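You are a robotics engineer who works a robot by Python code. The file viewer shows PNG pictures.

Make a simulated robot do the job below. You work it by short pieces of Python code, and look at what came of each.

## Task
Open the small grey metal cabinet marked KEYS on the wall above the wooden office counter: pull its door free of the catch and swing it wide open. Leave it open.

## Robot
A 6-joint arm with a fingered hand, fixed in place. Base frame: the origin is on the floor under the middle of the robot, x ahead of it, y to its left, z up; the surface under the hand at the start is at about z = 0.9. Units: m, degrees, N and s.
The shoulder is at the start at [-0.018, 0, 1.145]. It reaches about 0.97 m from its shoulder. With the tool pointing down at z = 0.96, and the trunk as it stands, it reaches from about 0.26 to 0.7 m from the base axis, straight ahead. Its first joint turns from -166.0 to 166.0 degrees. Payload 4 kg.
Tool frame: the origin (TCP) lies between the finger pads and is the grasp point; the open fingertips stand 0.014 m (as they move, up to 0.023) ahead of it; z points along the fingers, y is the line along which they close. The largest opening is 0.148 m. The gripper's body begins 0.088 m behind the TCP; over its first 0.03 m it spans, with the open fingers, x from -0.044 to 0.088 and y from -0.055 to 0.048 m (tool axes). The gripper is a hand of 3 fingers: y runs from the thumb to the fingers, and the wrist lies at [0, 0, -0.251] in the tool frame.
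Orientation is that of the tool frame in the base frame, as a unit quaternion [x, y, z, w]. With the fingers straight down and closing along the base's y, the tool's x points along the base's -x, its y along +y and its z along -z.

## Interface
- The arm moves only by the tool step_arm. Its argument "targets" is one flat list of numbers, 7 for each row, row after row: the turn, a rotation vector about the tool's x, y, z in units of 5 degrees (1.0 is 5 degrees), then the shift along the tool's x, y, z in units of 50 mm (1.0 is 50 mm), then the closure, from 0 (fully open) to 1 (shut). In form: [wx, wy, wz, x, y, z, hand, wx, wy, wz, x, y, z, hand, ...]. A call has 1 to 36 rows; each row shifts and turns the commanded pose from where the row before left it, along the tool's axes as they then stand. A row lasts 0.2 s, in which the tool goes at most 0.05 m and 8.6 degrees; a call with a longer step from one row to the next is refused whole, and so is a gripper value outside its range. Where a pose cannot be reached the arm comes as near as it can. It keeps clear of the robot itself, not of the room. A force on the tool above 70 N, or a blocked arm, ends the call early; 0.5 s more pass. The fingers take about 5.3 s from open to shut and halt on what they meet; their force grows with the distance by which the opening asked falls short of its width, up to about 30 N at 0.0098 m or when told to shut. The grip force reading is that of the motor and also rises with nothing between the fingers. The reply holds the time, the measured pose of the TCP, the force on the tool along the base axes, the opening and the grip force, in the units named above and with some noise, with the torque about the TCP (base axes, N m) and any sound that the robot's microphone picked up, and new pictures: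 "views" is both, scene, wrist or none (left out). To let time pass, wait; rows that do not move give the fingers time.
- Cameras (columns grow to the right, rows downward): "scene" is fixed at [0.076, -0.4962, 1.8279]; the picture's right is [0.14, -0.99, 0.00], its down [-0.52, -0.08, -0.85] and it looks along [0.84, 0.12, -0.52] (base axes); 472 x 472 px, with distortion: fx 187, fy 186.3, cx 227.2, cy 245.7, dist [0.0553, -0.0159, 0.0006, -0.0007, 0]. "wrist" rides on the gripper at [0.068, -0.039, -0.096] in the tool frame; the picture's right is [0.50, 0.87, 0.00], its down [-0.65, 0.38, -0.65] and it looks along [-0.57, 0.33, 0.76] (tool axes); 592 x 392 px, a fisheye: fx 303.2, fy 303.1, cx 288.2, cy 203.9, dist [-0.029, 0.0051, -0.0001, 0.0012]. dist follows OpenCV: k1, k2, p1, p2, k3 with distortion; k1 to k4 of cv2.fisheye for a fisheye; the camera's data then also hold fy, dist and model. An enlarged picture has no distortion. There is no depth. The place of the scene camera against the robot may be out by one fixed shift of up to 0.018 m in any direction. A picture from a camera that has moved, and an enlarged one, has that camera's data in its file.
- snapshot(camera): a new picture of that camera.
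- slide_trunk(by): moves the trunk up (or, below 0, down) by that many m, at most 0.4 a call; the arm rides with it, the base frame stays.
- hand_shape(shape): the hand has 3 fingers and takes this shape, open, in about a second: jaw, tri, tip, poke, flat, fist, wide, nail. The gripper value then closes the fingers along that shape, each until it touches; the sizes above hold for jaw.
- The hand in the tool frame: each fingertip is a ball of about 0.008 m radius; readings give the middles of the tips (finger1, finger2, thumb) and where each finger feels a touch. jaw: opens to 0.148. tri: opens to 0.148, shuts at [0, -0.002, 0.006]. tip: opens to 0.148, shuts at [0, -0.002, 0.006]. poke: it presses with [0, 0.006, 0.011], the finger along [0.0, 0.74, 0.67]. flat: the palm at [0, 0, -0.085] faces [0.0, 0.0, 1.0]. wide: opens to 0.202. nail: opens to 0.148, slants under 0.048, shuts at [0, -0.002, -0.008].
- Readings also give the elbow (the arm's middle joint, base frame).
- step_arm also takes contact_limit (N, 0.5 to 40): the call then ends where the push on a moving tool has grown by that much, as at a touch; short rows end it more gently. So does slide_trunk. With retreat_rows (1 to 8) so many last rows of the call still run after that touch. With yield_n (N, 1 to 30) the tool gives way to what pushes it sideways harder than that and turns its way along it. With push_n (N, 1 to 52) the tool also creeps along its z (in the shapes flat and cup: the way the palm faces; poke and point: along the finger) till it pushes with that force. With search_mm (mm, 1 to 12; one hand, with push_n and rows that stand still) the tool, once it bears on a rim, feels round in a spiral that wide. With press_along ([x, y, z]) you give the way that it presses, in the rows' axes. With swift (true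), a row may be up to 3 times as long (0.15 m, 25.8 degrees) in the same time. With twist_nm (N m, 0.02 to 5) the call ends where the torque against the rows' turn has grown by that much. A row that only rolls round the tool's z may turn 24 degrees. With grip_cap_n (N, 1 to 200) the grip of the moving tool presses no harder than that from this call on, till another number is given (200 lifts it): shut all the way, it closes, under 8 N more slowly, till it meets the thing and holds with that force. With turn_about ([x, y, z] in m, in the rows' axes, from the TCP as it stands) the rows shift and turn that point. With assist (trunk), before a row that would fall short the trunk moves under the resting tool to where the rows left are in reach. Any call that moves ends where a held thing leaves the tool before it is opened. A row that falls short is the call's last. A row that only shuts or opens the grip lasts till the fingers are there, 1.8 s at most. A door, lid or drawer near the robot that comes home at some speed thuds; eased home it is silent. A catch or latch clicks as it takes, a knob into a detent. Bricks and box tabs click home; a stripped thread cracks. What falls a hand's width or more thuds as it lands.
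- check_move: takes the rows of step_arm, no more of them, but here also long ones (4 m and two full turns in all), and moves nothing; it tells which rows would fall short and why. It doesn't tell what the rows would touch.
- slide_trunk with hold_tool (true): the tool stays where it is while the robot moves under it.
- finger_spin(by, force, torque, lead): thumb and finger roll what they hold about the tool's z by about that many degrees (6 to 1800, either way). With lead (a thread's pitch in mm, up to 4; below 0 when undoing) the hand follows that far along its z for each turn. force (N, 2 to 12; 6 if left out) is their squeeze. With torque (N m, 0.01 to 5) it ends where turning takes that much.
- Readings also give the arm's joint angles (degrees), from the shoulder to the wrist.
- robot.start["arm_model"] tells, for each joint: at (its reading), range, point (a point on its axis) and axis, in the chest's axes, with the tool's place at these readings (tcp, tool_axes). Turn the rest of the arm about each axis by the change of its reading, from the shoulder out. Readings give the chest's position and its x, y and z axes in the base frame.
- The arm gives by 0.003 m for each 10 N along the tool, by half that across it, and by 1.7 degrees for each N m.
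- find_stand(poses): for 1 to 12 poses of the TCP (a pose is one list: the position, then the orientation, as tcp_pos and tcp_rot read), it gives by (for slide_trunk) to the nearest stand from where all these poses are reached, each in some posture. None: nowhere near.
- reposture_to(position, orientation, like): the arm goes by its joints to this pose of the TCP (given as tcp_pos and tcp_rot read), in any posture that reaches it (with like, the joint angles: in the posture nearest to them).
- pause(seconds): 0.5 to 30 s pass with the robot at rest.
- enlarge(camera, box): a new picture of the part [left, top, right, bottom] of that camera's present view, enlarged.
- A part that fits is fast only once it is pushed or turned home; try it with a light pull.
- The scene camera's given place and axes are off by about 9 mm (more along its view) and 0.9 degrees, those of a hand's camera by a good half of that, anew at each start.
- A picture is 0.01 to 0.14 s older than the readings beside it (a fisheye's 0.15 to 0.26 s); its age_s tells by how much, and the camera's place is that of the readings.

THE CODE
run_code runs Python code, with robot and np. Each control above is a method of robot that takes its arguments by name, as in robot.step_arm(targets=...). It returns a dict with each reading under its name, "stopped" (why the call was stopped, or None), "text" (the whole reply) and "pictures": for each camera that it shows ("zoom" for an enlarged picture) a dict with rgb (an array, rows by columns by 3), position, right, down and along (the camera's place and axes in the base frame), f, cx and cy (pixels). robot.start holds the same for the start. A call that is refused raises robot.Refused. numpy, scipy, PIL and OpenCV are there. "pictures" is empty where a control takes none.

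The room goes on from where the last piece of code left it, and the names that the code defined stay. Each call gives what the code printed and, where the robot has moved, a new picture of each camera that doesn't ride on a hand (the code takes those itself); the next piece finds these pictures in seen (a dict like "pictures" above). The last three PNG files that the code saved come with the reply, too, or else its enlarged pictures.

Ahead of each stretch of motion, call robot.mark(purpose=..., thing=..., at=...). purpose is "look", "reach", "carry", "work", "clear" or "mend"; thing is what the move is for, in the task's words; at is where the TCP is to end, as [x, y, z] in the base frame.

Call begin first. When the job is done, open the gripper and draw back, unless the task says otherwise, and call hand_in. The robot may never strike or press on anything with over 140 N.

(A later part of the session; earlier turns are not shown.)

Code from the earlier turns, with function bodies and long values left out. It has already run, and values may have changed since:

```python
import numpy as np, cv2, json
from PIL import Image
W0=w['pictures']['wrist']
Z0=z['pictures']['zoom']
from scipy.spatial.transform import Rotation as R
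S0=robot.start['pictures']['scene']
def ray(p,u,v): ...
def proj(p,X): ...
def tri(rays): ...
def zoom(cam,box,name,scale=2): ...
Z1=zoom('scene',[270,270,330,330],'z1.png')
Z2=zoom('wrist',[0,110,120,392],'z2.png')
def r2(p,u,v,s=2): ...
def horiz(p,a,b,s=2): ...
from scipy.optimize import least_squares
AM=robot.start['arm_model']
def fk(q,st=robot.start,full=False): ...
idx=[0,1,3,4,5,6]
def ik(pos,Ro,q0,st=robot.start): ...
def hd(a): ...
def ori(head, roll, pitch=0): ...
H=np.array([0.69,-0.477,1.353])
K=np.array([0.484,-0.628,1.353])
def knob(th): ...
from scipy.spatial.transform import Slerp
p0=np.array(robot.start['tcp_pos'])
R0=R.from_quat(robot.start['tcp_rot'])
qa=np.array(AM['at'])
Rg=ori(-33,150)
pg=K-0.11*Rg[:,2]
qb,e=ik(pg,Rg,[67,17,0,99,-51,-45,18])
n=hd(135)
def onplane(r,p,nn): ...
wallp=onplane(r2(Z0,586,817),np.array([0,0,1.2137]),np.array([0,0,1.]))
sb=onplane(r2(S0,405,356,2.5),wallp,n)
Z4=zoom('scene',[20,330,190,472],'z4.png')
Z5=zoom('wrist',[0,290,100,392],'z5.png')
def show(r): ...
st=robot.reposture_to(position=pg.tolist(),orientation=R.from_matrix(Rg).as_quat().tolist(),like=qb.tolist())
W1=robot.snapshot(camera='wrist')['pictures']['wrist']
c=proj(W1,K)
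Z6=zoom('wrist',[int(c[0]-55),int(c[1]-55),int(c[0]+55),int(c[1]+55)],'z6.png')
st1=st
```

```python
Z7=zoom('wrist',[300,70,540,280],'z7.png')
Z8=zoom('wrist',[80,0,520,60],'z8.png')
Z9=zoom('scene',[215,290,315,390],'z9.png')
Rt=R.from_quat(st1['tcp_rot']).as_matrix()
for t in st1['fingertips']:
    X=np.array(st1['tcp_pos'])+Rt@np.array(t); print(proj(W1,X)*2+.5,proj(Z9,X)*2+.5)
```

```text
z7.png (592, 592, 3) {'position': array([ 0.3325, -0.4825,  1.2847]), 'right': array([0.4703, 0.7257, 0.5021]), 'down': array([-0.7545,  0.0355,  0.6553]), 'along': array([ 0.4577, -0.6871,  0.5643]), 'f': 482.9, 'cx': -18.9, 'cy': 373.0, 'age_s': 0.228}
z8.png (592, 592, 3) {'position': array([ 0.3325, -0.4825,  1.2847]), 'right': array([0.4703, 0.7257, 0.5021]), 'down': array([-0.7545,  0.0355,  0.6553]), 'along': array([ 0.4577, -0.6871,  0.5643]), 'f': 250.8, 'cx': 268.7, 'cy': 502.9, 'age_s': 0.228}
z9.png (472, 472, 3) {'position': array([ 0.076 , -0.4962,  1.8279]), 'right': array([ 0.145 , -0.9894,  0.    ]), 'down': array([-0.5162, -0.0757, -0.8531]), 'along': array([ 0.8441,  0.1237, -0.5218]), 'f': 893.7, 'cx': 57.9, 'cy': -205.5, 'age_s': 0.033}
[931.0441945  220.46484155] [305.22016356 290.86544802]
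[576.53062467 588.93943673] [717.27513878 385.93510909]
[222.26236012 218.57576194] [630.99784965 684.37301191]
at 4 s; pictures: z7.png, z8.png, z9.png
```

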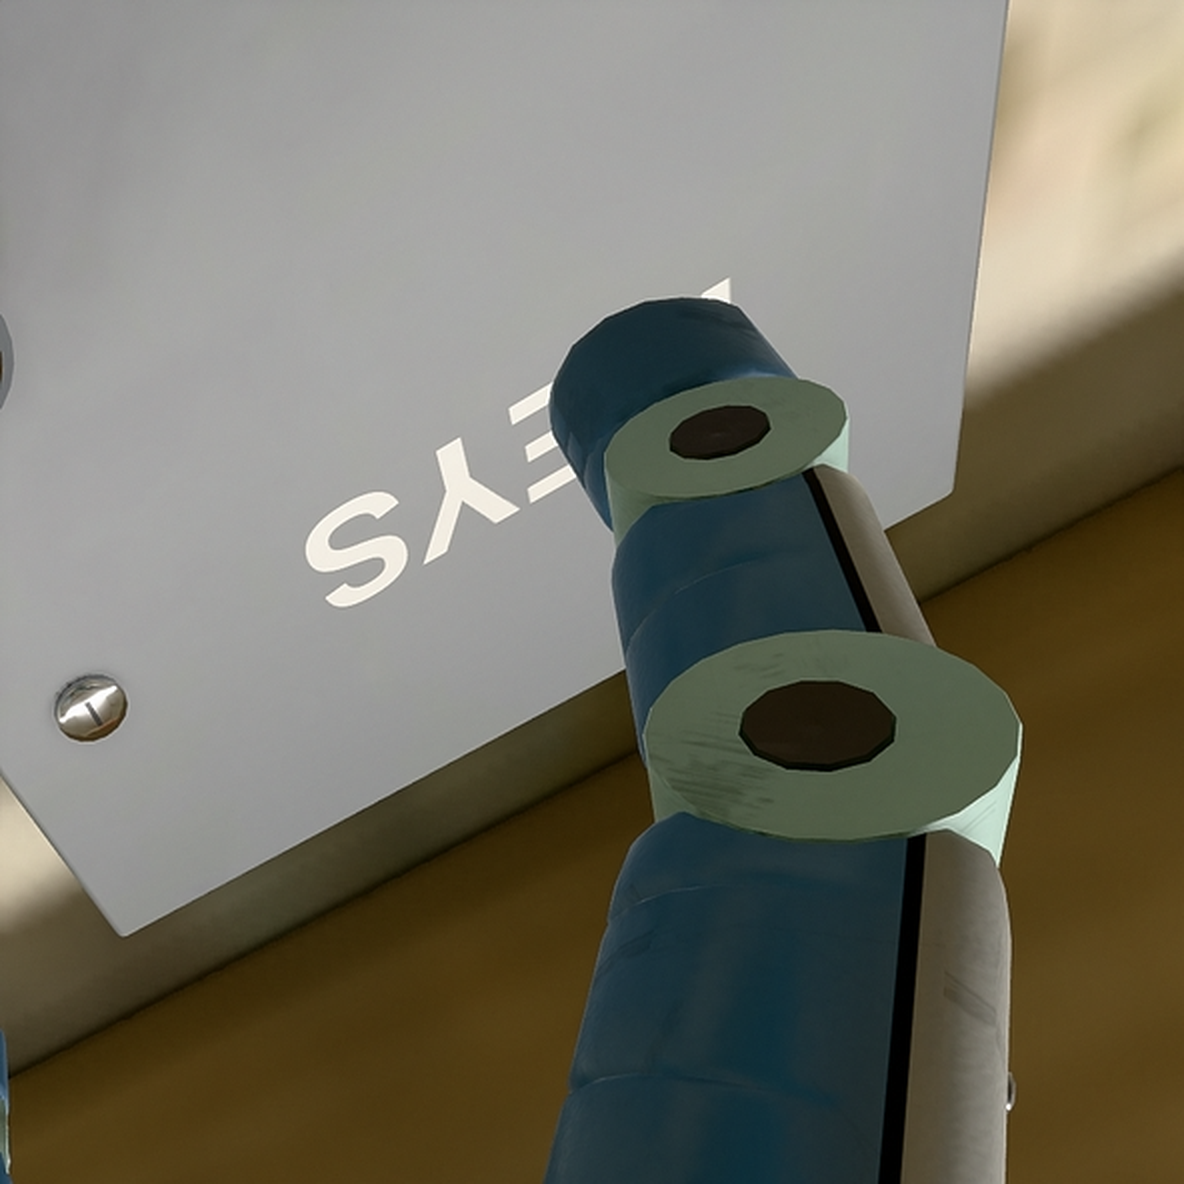

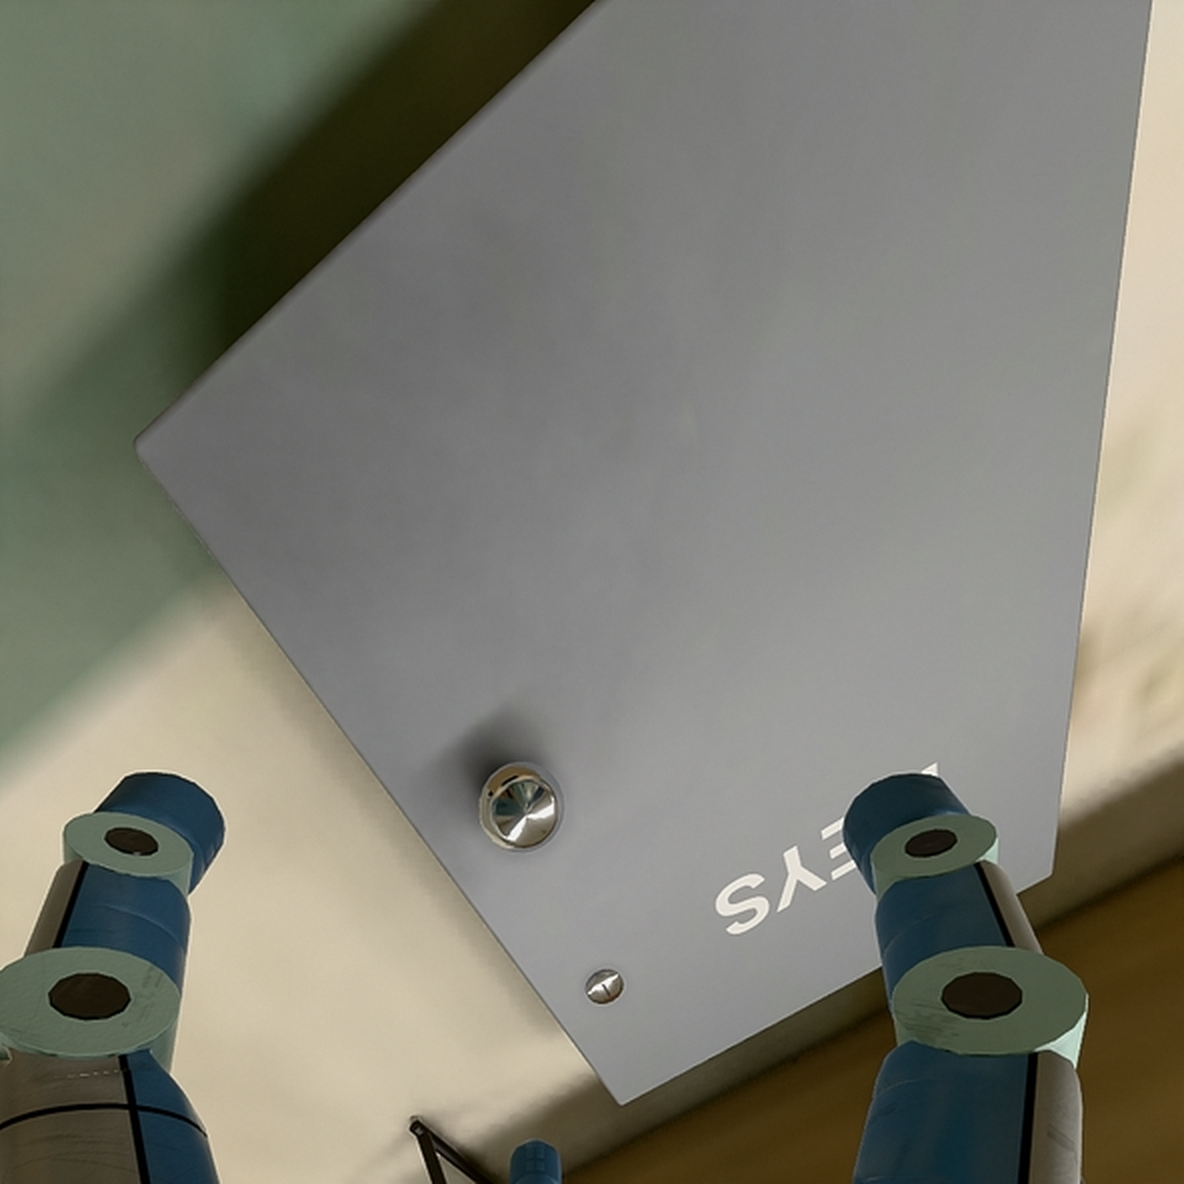

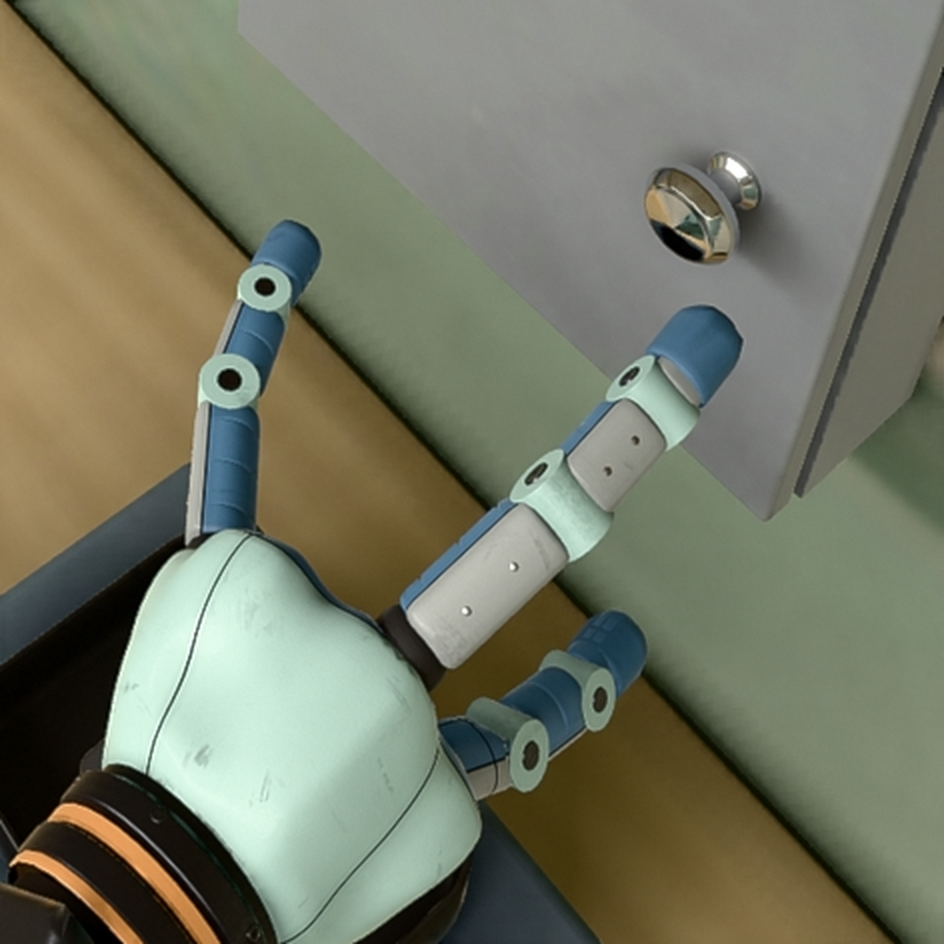

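```python
def corr(p,c):
    q=dict(p);M=np.c_[p['right'],p['down'],p['along']]
    q['position']=np.array(p['position'])+M@c[:3]
    M2=M@R.from_rotvec(c[3:6]).as_matrix();q['right'],q['down'],q['along']=M2.T
    return q
def isS(p): return np.allclose(p['position'],S0['position'])
names=['hx','hy','yaw','w','zt','zb','ku','kz','kl','lu','lz','lh','Ku','Kz1','Kz2','Yu','Yz']
x0=np.r_[0.6865,-0.4702,45,0.3,1.563,1.214,0.255,1.353,0.033,0.255,1.47,0.003,0.07,1.48,1.448,0.15,1.48,np.zeros(12)]
def DP(x,uu,z,nn=0): return np.array([x[0],x[1],z])+hd(x[2]+180)*uu+hd(x[2]+90)*nn
def model(x):
    return {'TL':DP(x,0,x[4]),'BL':DP(x,0,x[5]),'TR':DP(x,x[3],x[4]),'BR':DP(x,x[3],x[5]),'tip':DP(x,x[6],x[7],x[8]),'base':DP(x,x[6],x[7],0),'lock':DP(x,x[9],x[10],x[11]),'Kt':DP(x,x[12],x[13]),'Kb':DP(x,x[12],x[14]),'Y':DP(x,x[15],x[16])}
obs=[('TL',Z0,160,123,1.5),('BL',Z0,133,581,2),('TR',Z0,670,378,2),('BR',Z0,485,909,1.5),('tip',Z1,262,679,2),('base',Z1,363,601,3),('lock',Z1,517,213,2),('Kt',Z0,229,304,1.5),('Kb',Z0,223,351,1.5),('Y',Z0,359,384,2),
('tip',Z2,202,243,1.5),('BR',Z2,332,83,1.5),('TL',Z5,404,624,2),('Kt',Z5,437,323,1.5),('Kb',Z5,512,233,1.5),('Y',Z5,108,270,2.5),
('tip',Z6,529,595,3),('TL',Z7,954,492,1.5),('TR',Z7,124,938,1.5),('lock',Z7,94,714,1.5),('Kb',Z7,730,277,1.5),('Y',Z7,423,564,1.5),('BR',Z8,132,444,1.5)]
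def tipsW(st): 
    Rt=R.from_quat(st['tcp_rot']).as_matrix(); return [np.array(st['tcp_pos'])+Rt@np.array(t) for t in st['fingertips']]
T1=tipsW(st1);T0=tipsW(robot.start)
fobs=[(T1[0],Z9,294,247,5),(T1[1],Z9,708,341,5),(T1[2],Z9,616,641,5),(T1[0],W1,928,214,5),(T1[1],W1,574,590,5),(T1[2],W1,218,214,5),(T0[1],Z4,790,550,8)]
def res(x):
    m=model(x);cs=x[17:23];cw=x[23:29];r=[]
    for k,p,a,b,s in obs: r+=list((proj(corr(p,cs if isS(p) else cw),m[k])*2+.5-[a,b])/s)
    for X,p,a,b,s in fobs: r+=list((proj(corr(p,cs if isS(p) else cw),X)*2+.5-[a,b])/s)
    r+=list(cs[:3]/0.012)+list(cs[3:]/0.012)+list(cw[:3]/0.004)+list(cw[3:]/0.007)
    return np.array(r)
s=least_squares(res,x0,x_scale='jac');X=s.x
sd=np.sqrt(np.diag(np.linalg.inv(s.jac.T@s.jac)))
for i,nm in enumerate(names): print(nm,round(X[i],4),round(sd[i],4))
print(X[17:23].round(4),X[23:].round(4));print(s.fun.round(1))
print({k:v.round(4) for k,v in model(X).items()})
# knob profile
n=hd(X[2]+90);u=hd(X[2]+180);B=model(X)['base']
Z1c=corr(Z1,X[17:23]);Z6c=corr(Z6,X[23:29])
for h in (0.016,0.018,0.02,0.022,0.024):
    print(h,[round(np.linalg.norm(onplane(r2(Z6c,*a),B+n*h,n)-B-n*h),4) for a in [(510,300),(272,570),(505,799),(742,530)]],[round(np.linalg.norm(onplane(r2(Z1c,*a),B+n*h,n)-B-n*h),4) for a in [(228,580),(260,570),(330,610),(368,690),(345,735)]])
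```

```text
hx 0.6993 0.0019
hy -0.4707 0.0009
yaw 43.3245 0.1766
w 0.3102 0.0015
zt 1.5765 0.0012
zb 1.2016 0.0007
ku 0.2648 0.0013
kz 1.349 0.0006
kl 0.0353 0.0006
lu 0.2747 0.0014
lz 1.4701 0.0009
lh 0.005 0.0006
Ku 0.0703 0.0006
Kz1 1.4883 0.001
Kz2 1.4555 0.0009
Yu 0.1674 0.0009
Yz 1.4879 0.0009
[-0.0349 -0.0333 -0.0245 -0.0246  0.0574  0.0295] [ 0.0054 -0.0055  0.0012 -0.0274 -0.0077 -0.0126]
[ -5.    2.4  -3.1   1.3  -0.4   1.9  -1.2  -7.2   2.1  -0.9   1.4  -3.2
   1.5   1.2  -1.3   1.4  -0.5   0.7   0.3   1.4   3.3  -4.6   2.1  -7.6
  -0.1   1.   -0.5   0.3  -0.3   1.8  -1.    1.4   0.3   0.4  -2.2  -1.
   3.6   1.5   2.5  -0.6  -0.6  -1.1   0.2  -1.7  -2.4   2.1   5.1  10.4
   2.2   7.8   3.4   1.1  -1.    3.5  -2.5  -0.   -3.4   2.7 -20.5 -30.5
  -2.9  -2.8  -2.   -2.1   4.8   2.5   1.3  -1.4   0.3  -3.9  -1.1  -1.8]
{'TL': array([ 0.6993, -0.4707,  1.5765]), 'BL': array([ 0.6993, -0.4707,  1.2016]), 'TR': array([ 0.4736, -0.6835,  1.5765]), 'BR': array([ 0.4736, -0.6835,  1.2016]), 'tip': array([ 0.4824, -0.6267,  1.349 ]), 'base': array([ 0.5067, -0.6524,  1.349 ]), 'lock': array([ 0.4961, -0.6555,  1.4701]), 'Kt': array([ 0.6482, -0.5189,  1.4883]), 'Kb': array([ 0.6482, -0.5189,  1.4555]), 'Y': array([ 0.5776, -0.5855,  1.4879])}
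0.016 [np.float64(0.0166), np.float64(0.0172), np.float64(0.0213), np.float64(0.0206)] [np.float64(0.0239), np.float64(0.0169), np.float64(0.0067), np.float64(0.0145), np.float64(0.026)]
0.018 [np.float64(0.0169), np.float64(0.0173), np.float64(0.0206), np.float64(0.0201)] [np.float64(0.0224), np.float64(0.0166), np.float64(0.0092), np.float64(0.0143), np.float64(0.0241)]
0.02 [np.float64(0.0172), np.float64(0.0174), np.float64(0.0199), np.float64(0.0196)] [np.float64(0.0211), np.float64(0.0167), np.float64(0.0118), np.float64(0.0146), np.float64(0.0224)]
0.022 [np.float64(0.0175), np.float64(0.0176), np.float64(0.0193), np.float64(0.0191)] [np.float64(0.0201), np.float64(0.0172), np.float64(0.0143), np.float64(0.0154), np.float64(0.0208)]
0.024 [np.float64(0.0178), np.float64(0.0177), np.float64(0.0186), np.float64(0.0186)] [np.float64(0.0194), np.float64(0.0181), np.float64(0.0169), np.float64(0.0165), np.float64(0.0196)]
at 4 s; pictures: none, as the robot has not moved
```

```python
fobs[-1]=(T0[2],Z4,790,550,8)
def fit():
    global X,n,u,B,Z1c,Z6c
    s=least_squares(res,x0,x_scale='jac');X=s.x
    sd=np.sqrt(np.diag(np.linalg.inv(s.jac.T@s.jac)))
    print([(nm,round(float(X[i]),4),round(float(sd[i]),4)) for i,nm in enumerate(names)])
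    print(X[17:23].round(4),X[23:].round(4));print(s.fun.round(1))
    print({k:v.round(4) for k,v in model(X).items()})
    n=hd(X[2]+90);u=hd(X[2]+180);B=model(X)['base']
    Z1c=corr(Z1,X[17:23]);Z6c=corr(Z6,X[23:29])
fit()
for h in (0.02,0.022,0.024,0.026,0.028):
    print(h,np.round([np.linalg.norm(onplane(r2(Z6c,*a),B+n*h,n)-B-n*h) for a in [(510,300),(272,570),(505,799),(742,530)]],4),np.round([np.linalg.norm(onplane(r2(Z1c,*a),B+n*h,n)-B-n*h) for a in [(228,580),(260,570),(330,610),(368,690),(345,735)]],4))
Z10=robot.enlarge(camera='scene',box=[279,300,301,322])['pictures']['zoom']
im=np.array(Image.fromarray(Z10['rgb']).resize((944,944),Image.LANCZOS));Image.fromarray(im).save('k0.png')
Zc=corr(Z10,X[17:23])
for h,r_ in [(0,0.011),(0.004,0.006),(0.015,0.006),(0.025,0.018),(0.033,0.013)]:
    P=np.array([proj(Zc,B+n*h+r_*(np.cos(a)*u+np.sin(a)*np.array([0,0,1])))*2+.5 for a in np.linspace(0,6.283,60)])
    cv2.polylines(im,[P.round().astype(np.int32)],True,(255,0,0),1)
Image.fromarray(im).save('k1.png')
```

```text
[('hx', 0.6718, 0.0018), ('hy', -0.465, 0.0008), ('yaw', 45.7333, 0.1791), ('w', 0.2923, 0.0013), ('zt', 1.5565, 0.0011), ('zb', 1.2035, 0.0006), ('ku', 0.249, 0.0012), ('kz', 1.3446, 0.0005), ('kl', 0.0325, 0.0006), ('lu', 0.2588, 0.0012), ('lz', 1.4581, 0.0009), ('lh', 0.005, 0.0006), ('Ku', 0.0657, 0.0006), ('Kz1', 1.4742, 0.0009), ('Kz2', 1.443, 0.0008), ('Yu', 0.157, 0.0009), ('Yz', 1.4746, 0.0009)]
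[ 0.0026  0.0046  0.0006 -0.0136 -0.0057 -0.0084] [-0.001  -0.0003  0.0016 -0.0016  0.0112  0.0019]
[-1.6  0.1 -0.6  2.3 -1.3  1.4 -1.4  0.8 -0.2 -0.6  1.  -1.5  0.5  0.4
  0.3 -0.8  1.2 -0.8  0.3 -0.6  0.3 -1.8  0.   0.1  0.8  0.3 -0.4 -0.8
 -0.2  1.1 -0.4 -0.2 -0.2 -0.1 -0.1  1.2  0.5  0.3  0.8 -0.2 -0.3 -1.2
  0.  -0.6 -0.4  1.   1.3  0.8  0.2  1.   0.9  0.3  0.9  1.  -0.1  0.1
 -0.6  0.5 -0.7 -1.1  0.2  0.4  0.  -1.1 -0.5 -0.7 -0.2 -0.1  0.4 -0.2
  1.6  0.3]
{'TL': array([ 0.6718, -0.465 ,  1.5565]), 'BL': array([ 0.6718, -0.465 ,  1.2035]), 'TR': array([ 0.4678, -0.6743,  1.5565]), 'BR': array([ 0.4678, -0.6743,  1.2035]), 'tip': array([ 0.4747, -0.6206,  1.3446]), 'base': array([ 0.498 , -0.6433,  1.3446]), 'lock': array([ 0.4876, -0.6469,  1.4581]), 'Kt': array([ 0.626 , -0.5121,  1.4742]), 'Kb': array([ 0.626 , -0.5121,  1.443 ]), 'Y': array([ 0.5622, -0.5775,  1.4746])}
0.02 [0.0167 0.0169 0.0184 0.0181] [0.0185 0.016  0.0143 0.015  0.0186]
0.022 [0.017  0.017  0.0177 0.0177] [0.0178 0.017  0.0169 0.0164 0.0176]
0.024 [0.0173 0.0171 0.0171 0.0172] [0.0175 0.0182 0.0195 0.0181 0.017 ]
0.026 [0.0177 0.0173 0.0164 0.0168] [0.0176 0.0198 0.0221 0.02   0.0168]
0.028 [0.018  0.0174 0.0158 0.0164] [0.0181 0.0215 0.0247 0.0221 0.017 ]
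at 4 s; pictures: k0.png, k1.png
```

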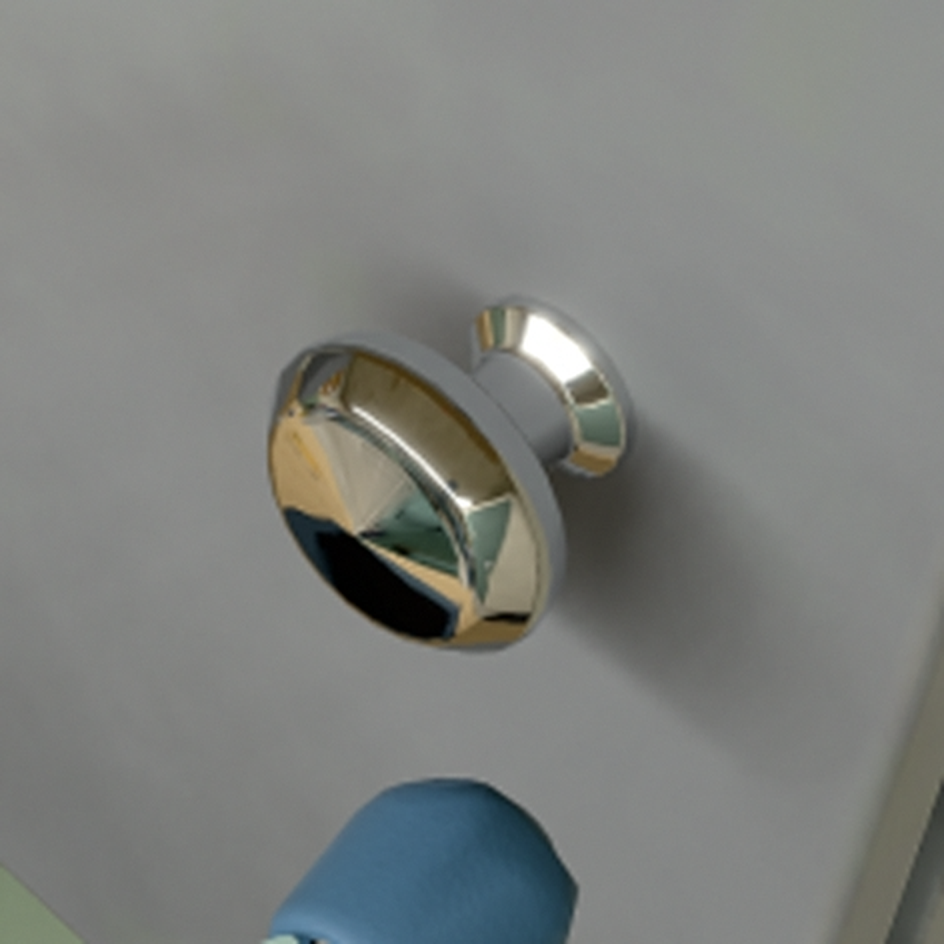

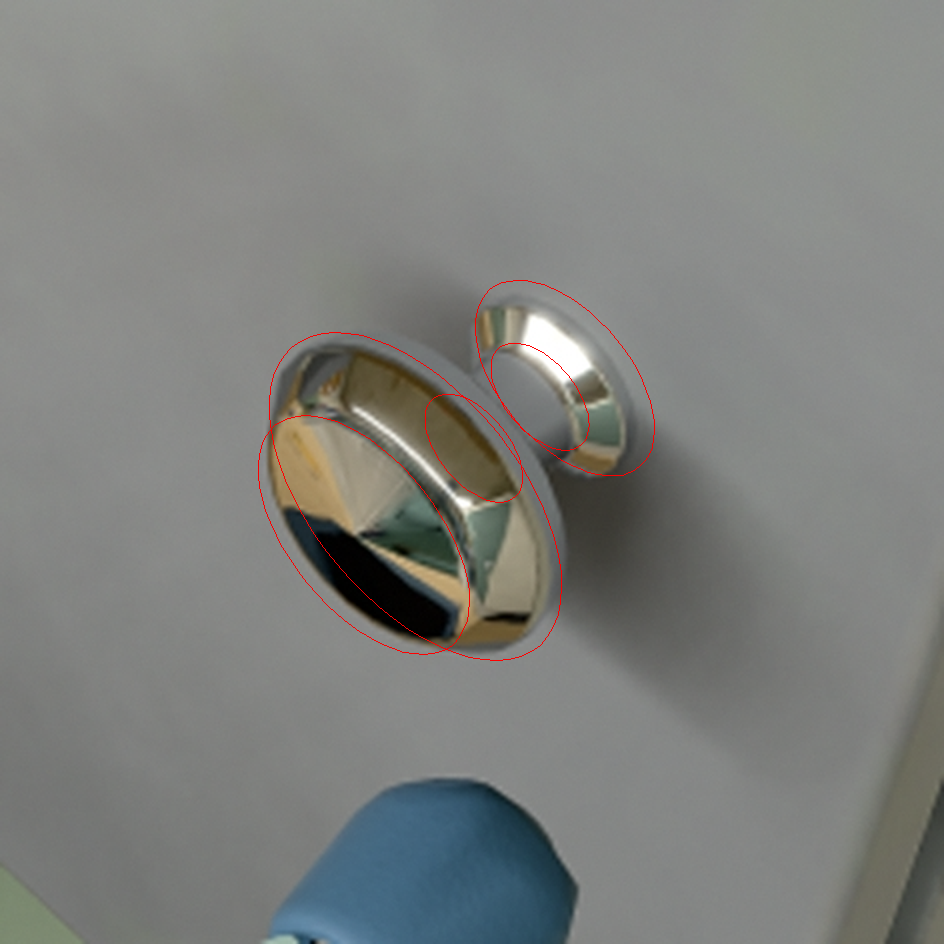

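```python
cmd=[pg.copy(),Rg.copy()]
def rows_for(poses,start=None):
    p,Rm=start if start is not None else cmd; out=[]
    for pp,RR,g in poses:
        out+=list(np.degrees(R.from_matrix(Rm.T@RR).as_rotvec())/5)+list(Rm.T@(pp-p)/0.05)+[float(g)]
        p,Rm=pp,RR
    return [float(v) for v in out]
def go(poses,**kw):
    global st
    st=robot.step_arm(targets=rows_for(poses),**kw)
    if st['stopped']: cmd[:]=[np.array(st['tcp_pos']),R.from_quat(st['tcp_rot']).as_matrix()]
    else: cmd[:]=[poses[-1][0].copy(),poses[-1][1].copy()]
    print(st['text']);print('stopped',st['stopped'],'err',(np.array(st['tcp_pos'])-poses[-1][0]).round(4),np.degrees((R.from_quat(st['tcp_rot'])*R.from_matrix(poses[-1][1]).inv()).as_rotvec()).round(2))
    return st
Rg2=ori(-32,150)
C=B+n*0.019
pa=C-Rg2[:,2]*0.032
N=17;ps=[]
for i in range(1,N+1):
    s_=i/N;e_=1-(1-s_)**1.5
    ps.append((pg+(pa-pg)*e_,ori(-33+e_,150),0.63*s_))
print(robot.check_move(targets=rows_for(ps))['text'])
robot.mark(purpose='reach',thing='knob of the KEYS cabinet door',at=(C-Rg2[:,2]*0.008).round(3).tolist())
go(ps);st2=st
W2=robot.snapshot(camera='wrist')['pictures']['wrist']
Image.fromarray(W2['rgb']).resize((1184,784),Image.LANCZOS).save('w2.png')
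Z11=zoom('wrist',[188,70,388,270],'z11.png')
Z12=zoom('scene',[262,288,317,343],'z12.png')
print(proj(corr(Z11,X[23:]),model(X)['tip'])*2+.5,[proj(corr(Z11,X[23:]),t)*2+.5 for t in tipsW(st)],[proj(corr(Z12,X[17:23]),t)*2+.5 for t in tipsW(st)])
```

```text
every row is in reach
fingertips at the last pose, as now bent (base frame): [[0.506, -0.547, 1.345], [0.441, -0.651, 1.416], [0.441, -0.651, 1.274]]
time: 7.6
tcp_pos: [0.4557, -0.6134, 1.3448]
tcp_rot: [0.51, 0.491, 0.169, 0.686]
wrist_force: [-0.7, 0.9, 0.1]
wrist_torque: [0.01, 0.02, -0.03]
opening: 0.0559
grip_force: 0.1
shape: jaw
fingertips: [[0.0323, 0.0187, 0.0061], [-0.0316, 0.0176, 0.0062], [0.0, -0.035, 0.0056]]
joint angles: [63.5, 26.3, 0.0, 85.2, -52.2, -40.5, 21.0]
elbow: [0.1063, -0.1762, 1.4524]
joints allow a turn about the tool's z of: [150.0, -190.0]
trunk travel left (down, up): [-0.293, 0.024]
chest position: [-0.0479, -0.0001, 1.1495]
chest axes: [[0.994, 0.0, -0.1096], [0.0, 1.0, 0.0001], [0.1096, -0.0001, 0.994]]
stopped None err [-0.0016 -0.0003  0.0002] [-0.    0.14 -0.25]
z11.png (592, 592, 3) {'position': array([ 0.3958, -0.5288,  1.2765]), 'right': array([0.4631, 0.7313, 0.5006]), 'down': array([-0.7548,  0.0295,  0.6553]), 'along': array([ 0.4645, -0.6814,  0.5657]), 'f': 796.3, 'cx': 296.5, 'cy': 402.0, 'age_s': 0.197}
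z12.png (472, 472, 3) {'position': array([ 0.076 , -0.4962,  1.8279]), 'right': array([ 0.145 , -0.9894,  0.    ]), 'down': array([-0.5162, -0.0757, -0.8531]), 'along': array([ 0.8441,  0.1237, -0.5218]), 'f': 1624.3, 'cx': -298.3, 'cy': -363.5, 'age_s': 0.035}
[627.12813749 597.87213315] [array([1036.20132707,  513.58693495]), array([ 581.8842332 , 1018.93734038]), array([169.02666138, 531.89573383])] [array([213.85850838, 377.88140819]), array([541.55956837, 435.48985663]), array([467.6067861 , 664.25162714])]
at 8 s; pictures: scene, w2.png, z11.png, z12.png
```

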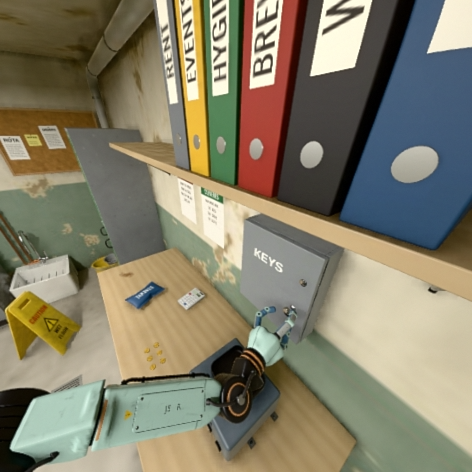

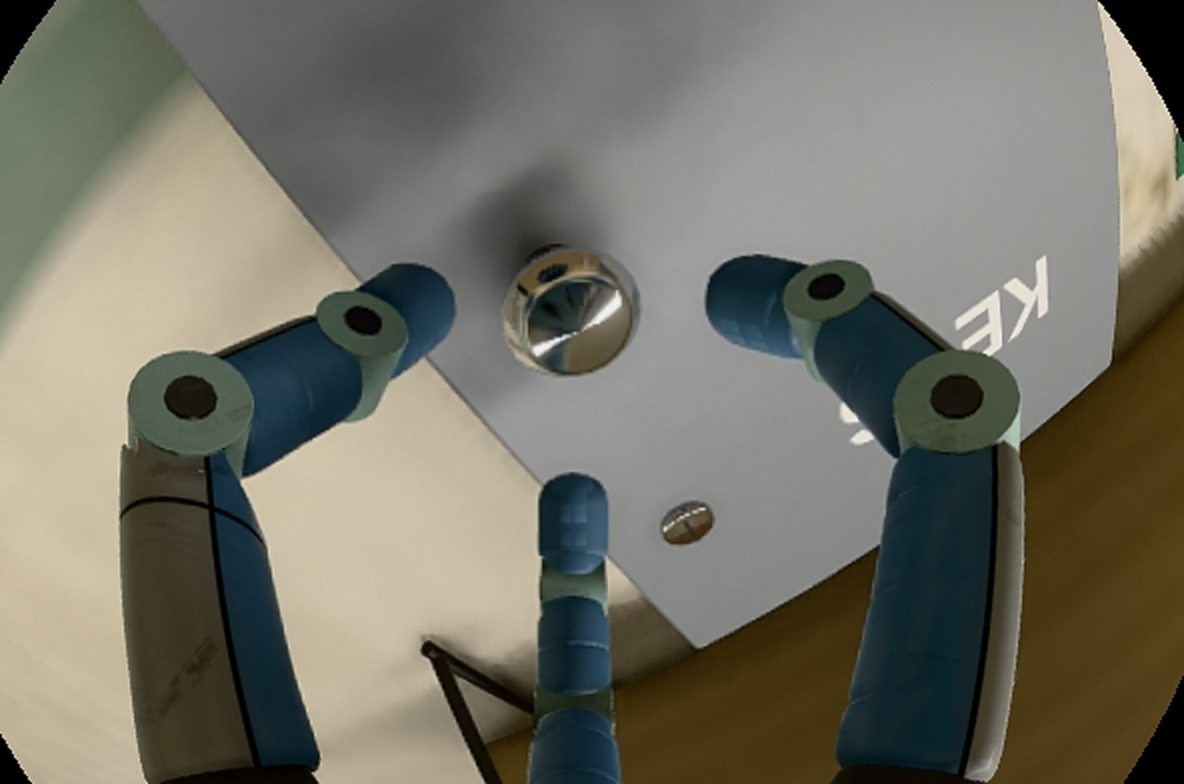

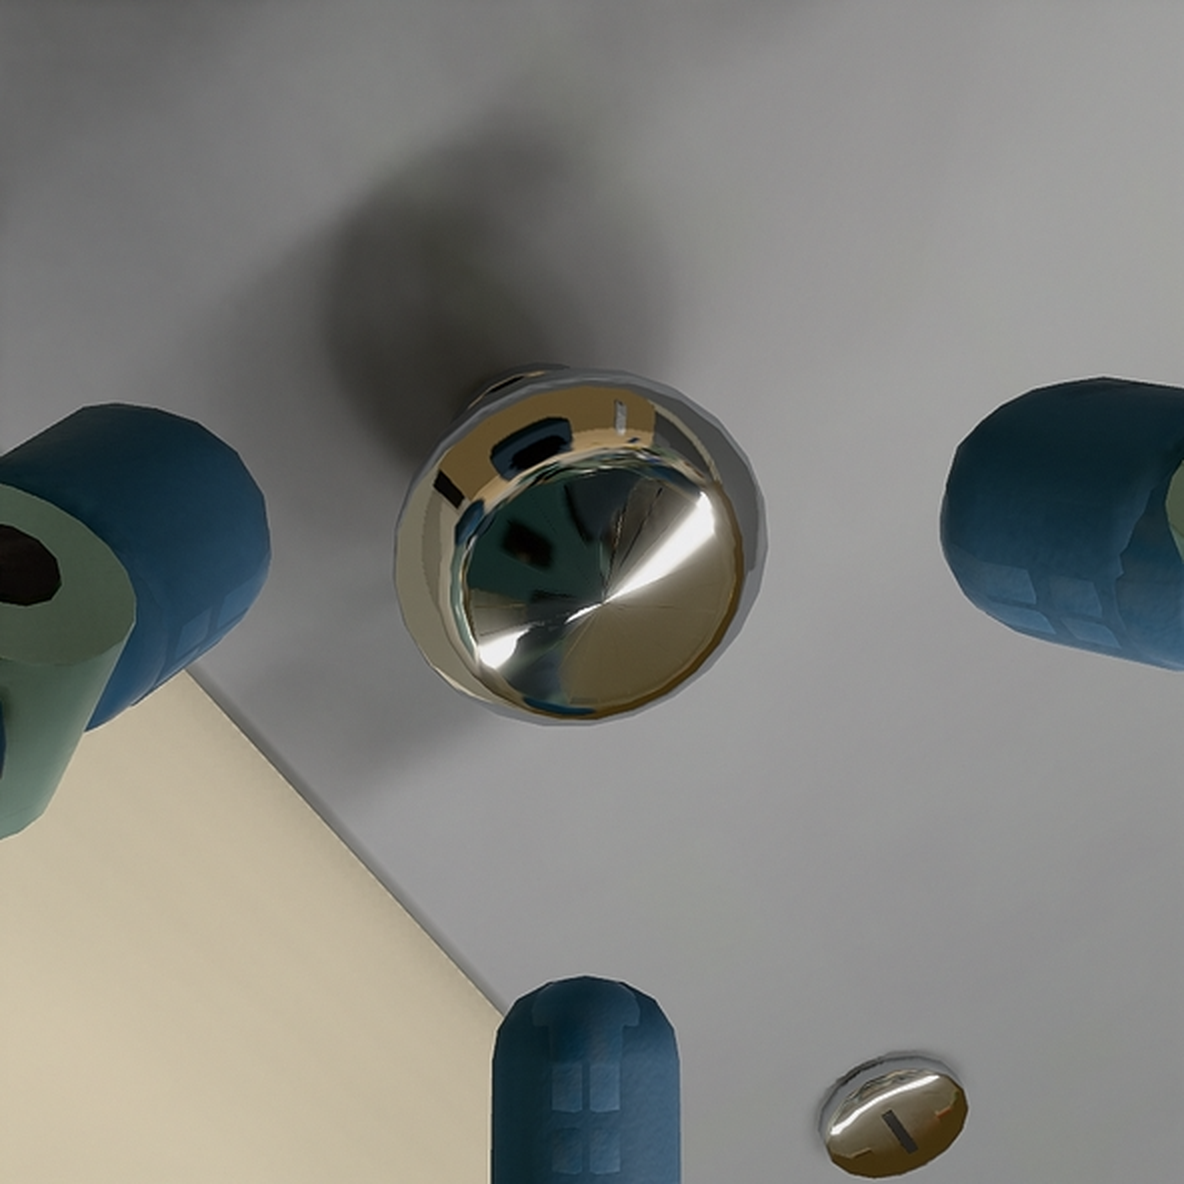

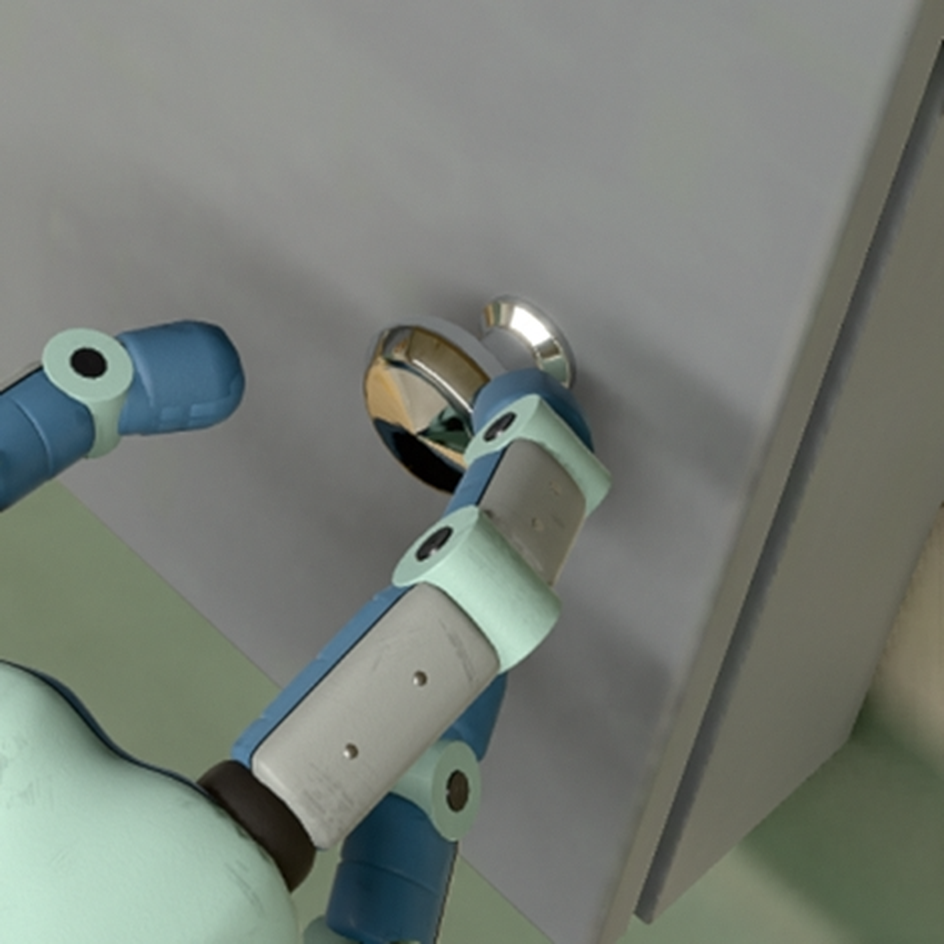

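```python
obs+=[('tip',Z11,605,602,3),('lock',Z11,900,1132,3),('TR',W2,698,649,1.5),('TL',W2,1112,362,1.5),('Kb',W2,1046,256,1.5)]
T2=tipsW(st2)
fobs+=[(T2[0],Z11,1050,510,10),(T2[1],Z11,586,1045,20),(T2[2],Z11,165,528,10),(T2[0],Z12,197,372,8)]
fit()
Rt=R.from_quat(st['tcp_rot']).as_matrix()
print('head centre in tool',Rt.T@(B+n*0.023-st['tcp_pos']))
print([((t-B)@u,(t-B)@n,(t-B)[2]) for t in T2])
```

```text
[('hx', 0.6768, 0.0012), ('hy', -0.4667, 0.0007), ('yaw', 45.3246, 0.1484), ('w', 0.2957, 0.001), ('zt', 1.5586, 0.0009), ('zb', 1.2025, 0.0005), ('ku', 0.2522, 0.0009), ('kz', 1.3448, 0.0004), ('kl', 0.0332, 0.0005), ('lu', 0.2624, 0.0009), ('lz', 1.4592, 0.0007), ('lh', 0.0053, 0.0005), ('Ku', 0.0666, 0.0005), ('Kz1', 1.4756, 0.0008), ('Kz2', 1.4444, 0.0007), ('Yu', 0.1588, 0.0007), ('Yz', 1.4762, 0.0007)]
[ 0.      0.0034 -0.0043 -0.0103  0.0005 -0.006 ] [-0.0003 -0.0011  0.0019 -0.0039  0.007  -0.001 ]
[-1.5  0.3 -0.8  2.3 -1.6  0.7 -1.4  0.7 -0.3 -0.6  1.3 -1.7  0.8  0.7
  0.3 -1.   1.2 -1.3  0.2 -1.1  0.5 -2.8  0.9 -1.2  0.4 -0.3 -0.6 -1.1
 -0.6  1.2 -0.6 -0.2 -2.8  1.  -0.2 -0.1 -0.   0.4 -1.   0.5 -0.9 -1.4
 -0.2 -0.9 -1.   1.8  3.4 -1.4  2.3 -0.8  2.  -0.5  1.   2.6  2.3 -0.8
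  0.8  1.6 -0.9  1.1  0.1  0.2  1.2  1.6 -0.2  0.4 -0.8  0.9  0.4 -1.2
 -1.4  1.2 -0.3 -1.   0.1  1.1  0.9  1.5  0.   0.3 -0.4 -0.9  0.  -0.5
 -0.1 -0.3  0.5 -0.6  1.  -0.1]
{'TL': array([ 0.6768, -0.4667,  1.5586]), 'BL': array([ 0.6768, -0.4667,  1.2025]), 'TR': array([ 0.4689, -0.677 ,  1.5586]), 'BR': array([ 0.4689, -0.677 ,  1.2025]), 'tip': array([ 0.4759, -0.6228,  1.3448]), 'base': array([ 0.4995, -0.6461,  1.3448]), 'lock': array([ 0.4886, -0.6496,  1.4592]), 'Kt': array([ 0.63  , -0.5141,  1.4756]), 'Kb': array([ 0.63  , -0.5141,  1.4444]), 'Y': array([ 0.5652, -0.5796,  1.4762])}
head centre in tool [0.00056383 0.00037203 0.0320092 ]
[(np.float64(-0.03021378054567638), np.float64(0.05618904874534292), np.float64(1.0098232437805166e-05)), (np.float64(0.024292015260132437), np.float64(0.04401091255231059), np.float64(0.031078429736389523)), (np.float64(0.0234828221294959), np.float64(0.04493074560955432), np.float64(-0.030274476581275023))]
at 8 s; pictures: none, as the robot has not moved
```

```python
pgr=B+n*0.023+Rg2[:,2]*0.0015
robot.mark(purpose='reach',thing='knob of the KEYS cabinet door',at=pgr.round(3).tolist())
pa=cmd[0].copy()
ps=[(pa+(pgr-pa)*i/6,Rg2,0.63+0.07*i/6) for i in range(1,7)]
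go(ps,contact_limit=5)
if not st['stopped']:
    go([(pgr,Rg2,1.0)],grip_cap_n=22)
st3=st
Z13=zoom('wrist',[188,90,388,290],'z13.png')
Z14=zoom('scene',[262,283,317,338],'z14.png')
print([np.round([(t-B)@u,(t-B)@n,(t-B)[2]],4) for t in tipsW(st)])
```

```text
time: 9.3
tcp_pos: [0.4847, -0.632, 1.345]
tcp_rot: [0.51, 0.491, 0.169, 0.686]
wrist_force: [-0.3, -0.1, 0.1]
wrist_torque: [0.01, -0.01, 0.01]
opening: 0.0445
grip_force: 0.1
shape: jaw
fingertips: [[0.0266, 0.0149, 0.006], [-0.0265, 0.015, 0.0059], [0.0006, -0.0313, 0.0056]]
joint angles: [61.8, 30.8, 0.0, 77.3, -53.8, -37.1, 23.8]
elbow: [0.1201, -0.1955, 1.4349]
joints allow a turn about the tool's z of: [150.0, -190.0]
trunk travel left (down, up): [-0.293, 0.024]
chest position: [-0.0479, 0.0, 1.1495]
chest axes: [[0.994, 0.0, -0.1096], [0.0, 1.0, 0.0], [0.1096, 0.0, 0.994]]
stopped None err [ 0.0003 -0.0013  0.0002] [-0.    0.14 -0.25]
time: 10.8
tcp_pos: [0.4874, -0.6321, 1.3424]
tcp_rot: [0.513, 0.49, 0.169, 0.684]
wrist_force: [3.2, -1.7, 0.1]
mean force: [1.07, -0.38, -0.12]
wrist_torque: [0.18, 0.17, -0.14]
opening: 0.0256
grip_force: 21.7
shape: jaw
fingertips: [[0.0157, 0.0112, 0.0045], [-0.0116, 0.0071, 0.0033], [0.0001, -0.0162, 0.003]]
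touch: [[0.0142, 0.0084, 0.0003], [-0.0127, 0.0081, -0.0032], [-0.0018, -0.0155, 0.0031]]
joint angles: [61.6, 30.9, 0.0, 77.2, -54.0, -36.7, 24.0]
elbow: [0.1201, -0.1955, 1.4349]
joints allow a turn about the tool's z of: [150.0, -190.0]
trunk travel left (down, up): [-0.293, 0.024]
chest position: [-0.0471, -0.0007, 1.1485]
chest axes: [[0.9939, 0.0, -0.1102], [0.0, 1.0, 0.0002], [0.1102, -0.0002, 0.9939]]
stopped None err [ 0.003  -0.0014 -0.0024] [ 0.37  0.23 -0.44]
z13.png (592, 592, 3) {'position': array([ 0.4263, -0.5459,  1.2764]), 'right': array([0.4661, 0.7287, 0.5016]), 'down': array([-0.752 ,  0.0276,  0.6586]), 'along': array([ 0.4662, -0.6842,  0.5609]), 'f': 814.9, 'cx': 296.5, 'cy': 340.2, 'age_s': 0.226}
z14.png (472, 472, 3) {'position': array([ 0.076 , -0.4962,  1.8279]), 'right': array([ 0.145 , -0.9894,  0.    ]), 'down': array([-0.5162, -0.0757, -0.8531]), 'along': array([ 0.8441,  0.1237, -0.5218]), 'f': 1624.3, 'cx': -298.3, 'cy': -321.2, 'age_s': 0.032}
[array([-0.0212,  0.0181, -0.0005]), array([0.0042, 0.0137, 0.0095]), array([ 0.0057,  0.0139, -0.0165])]
at 11 s; pictures: scene, z13.png, z14.png
```

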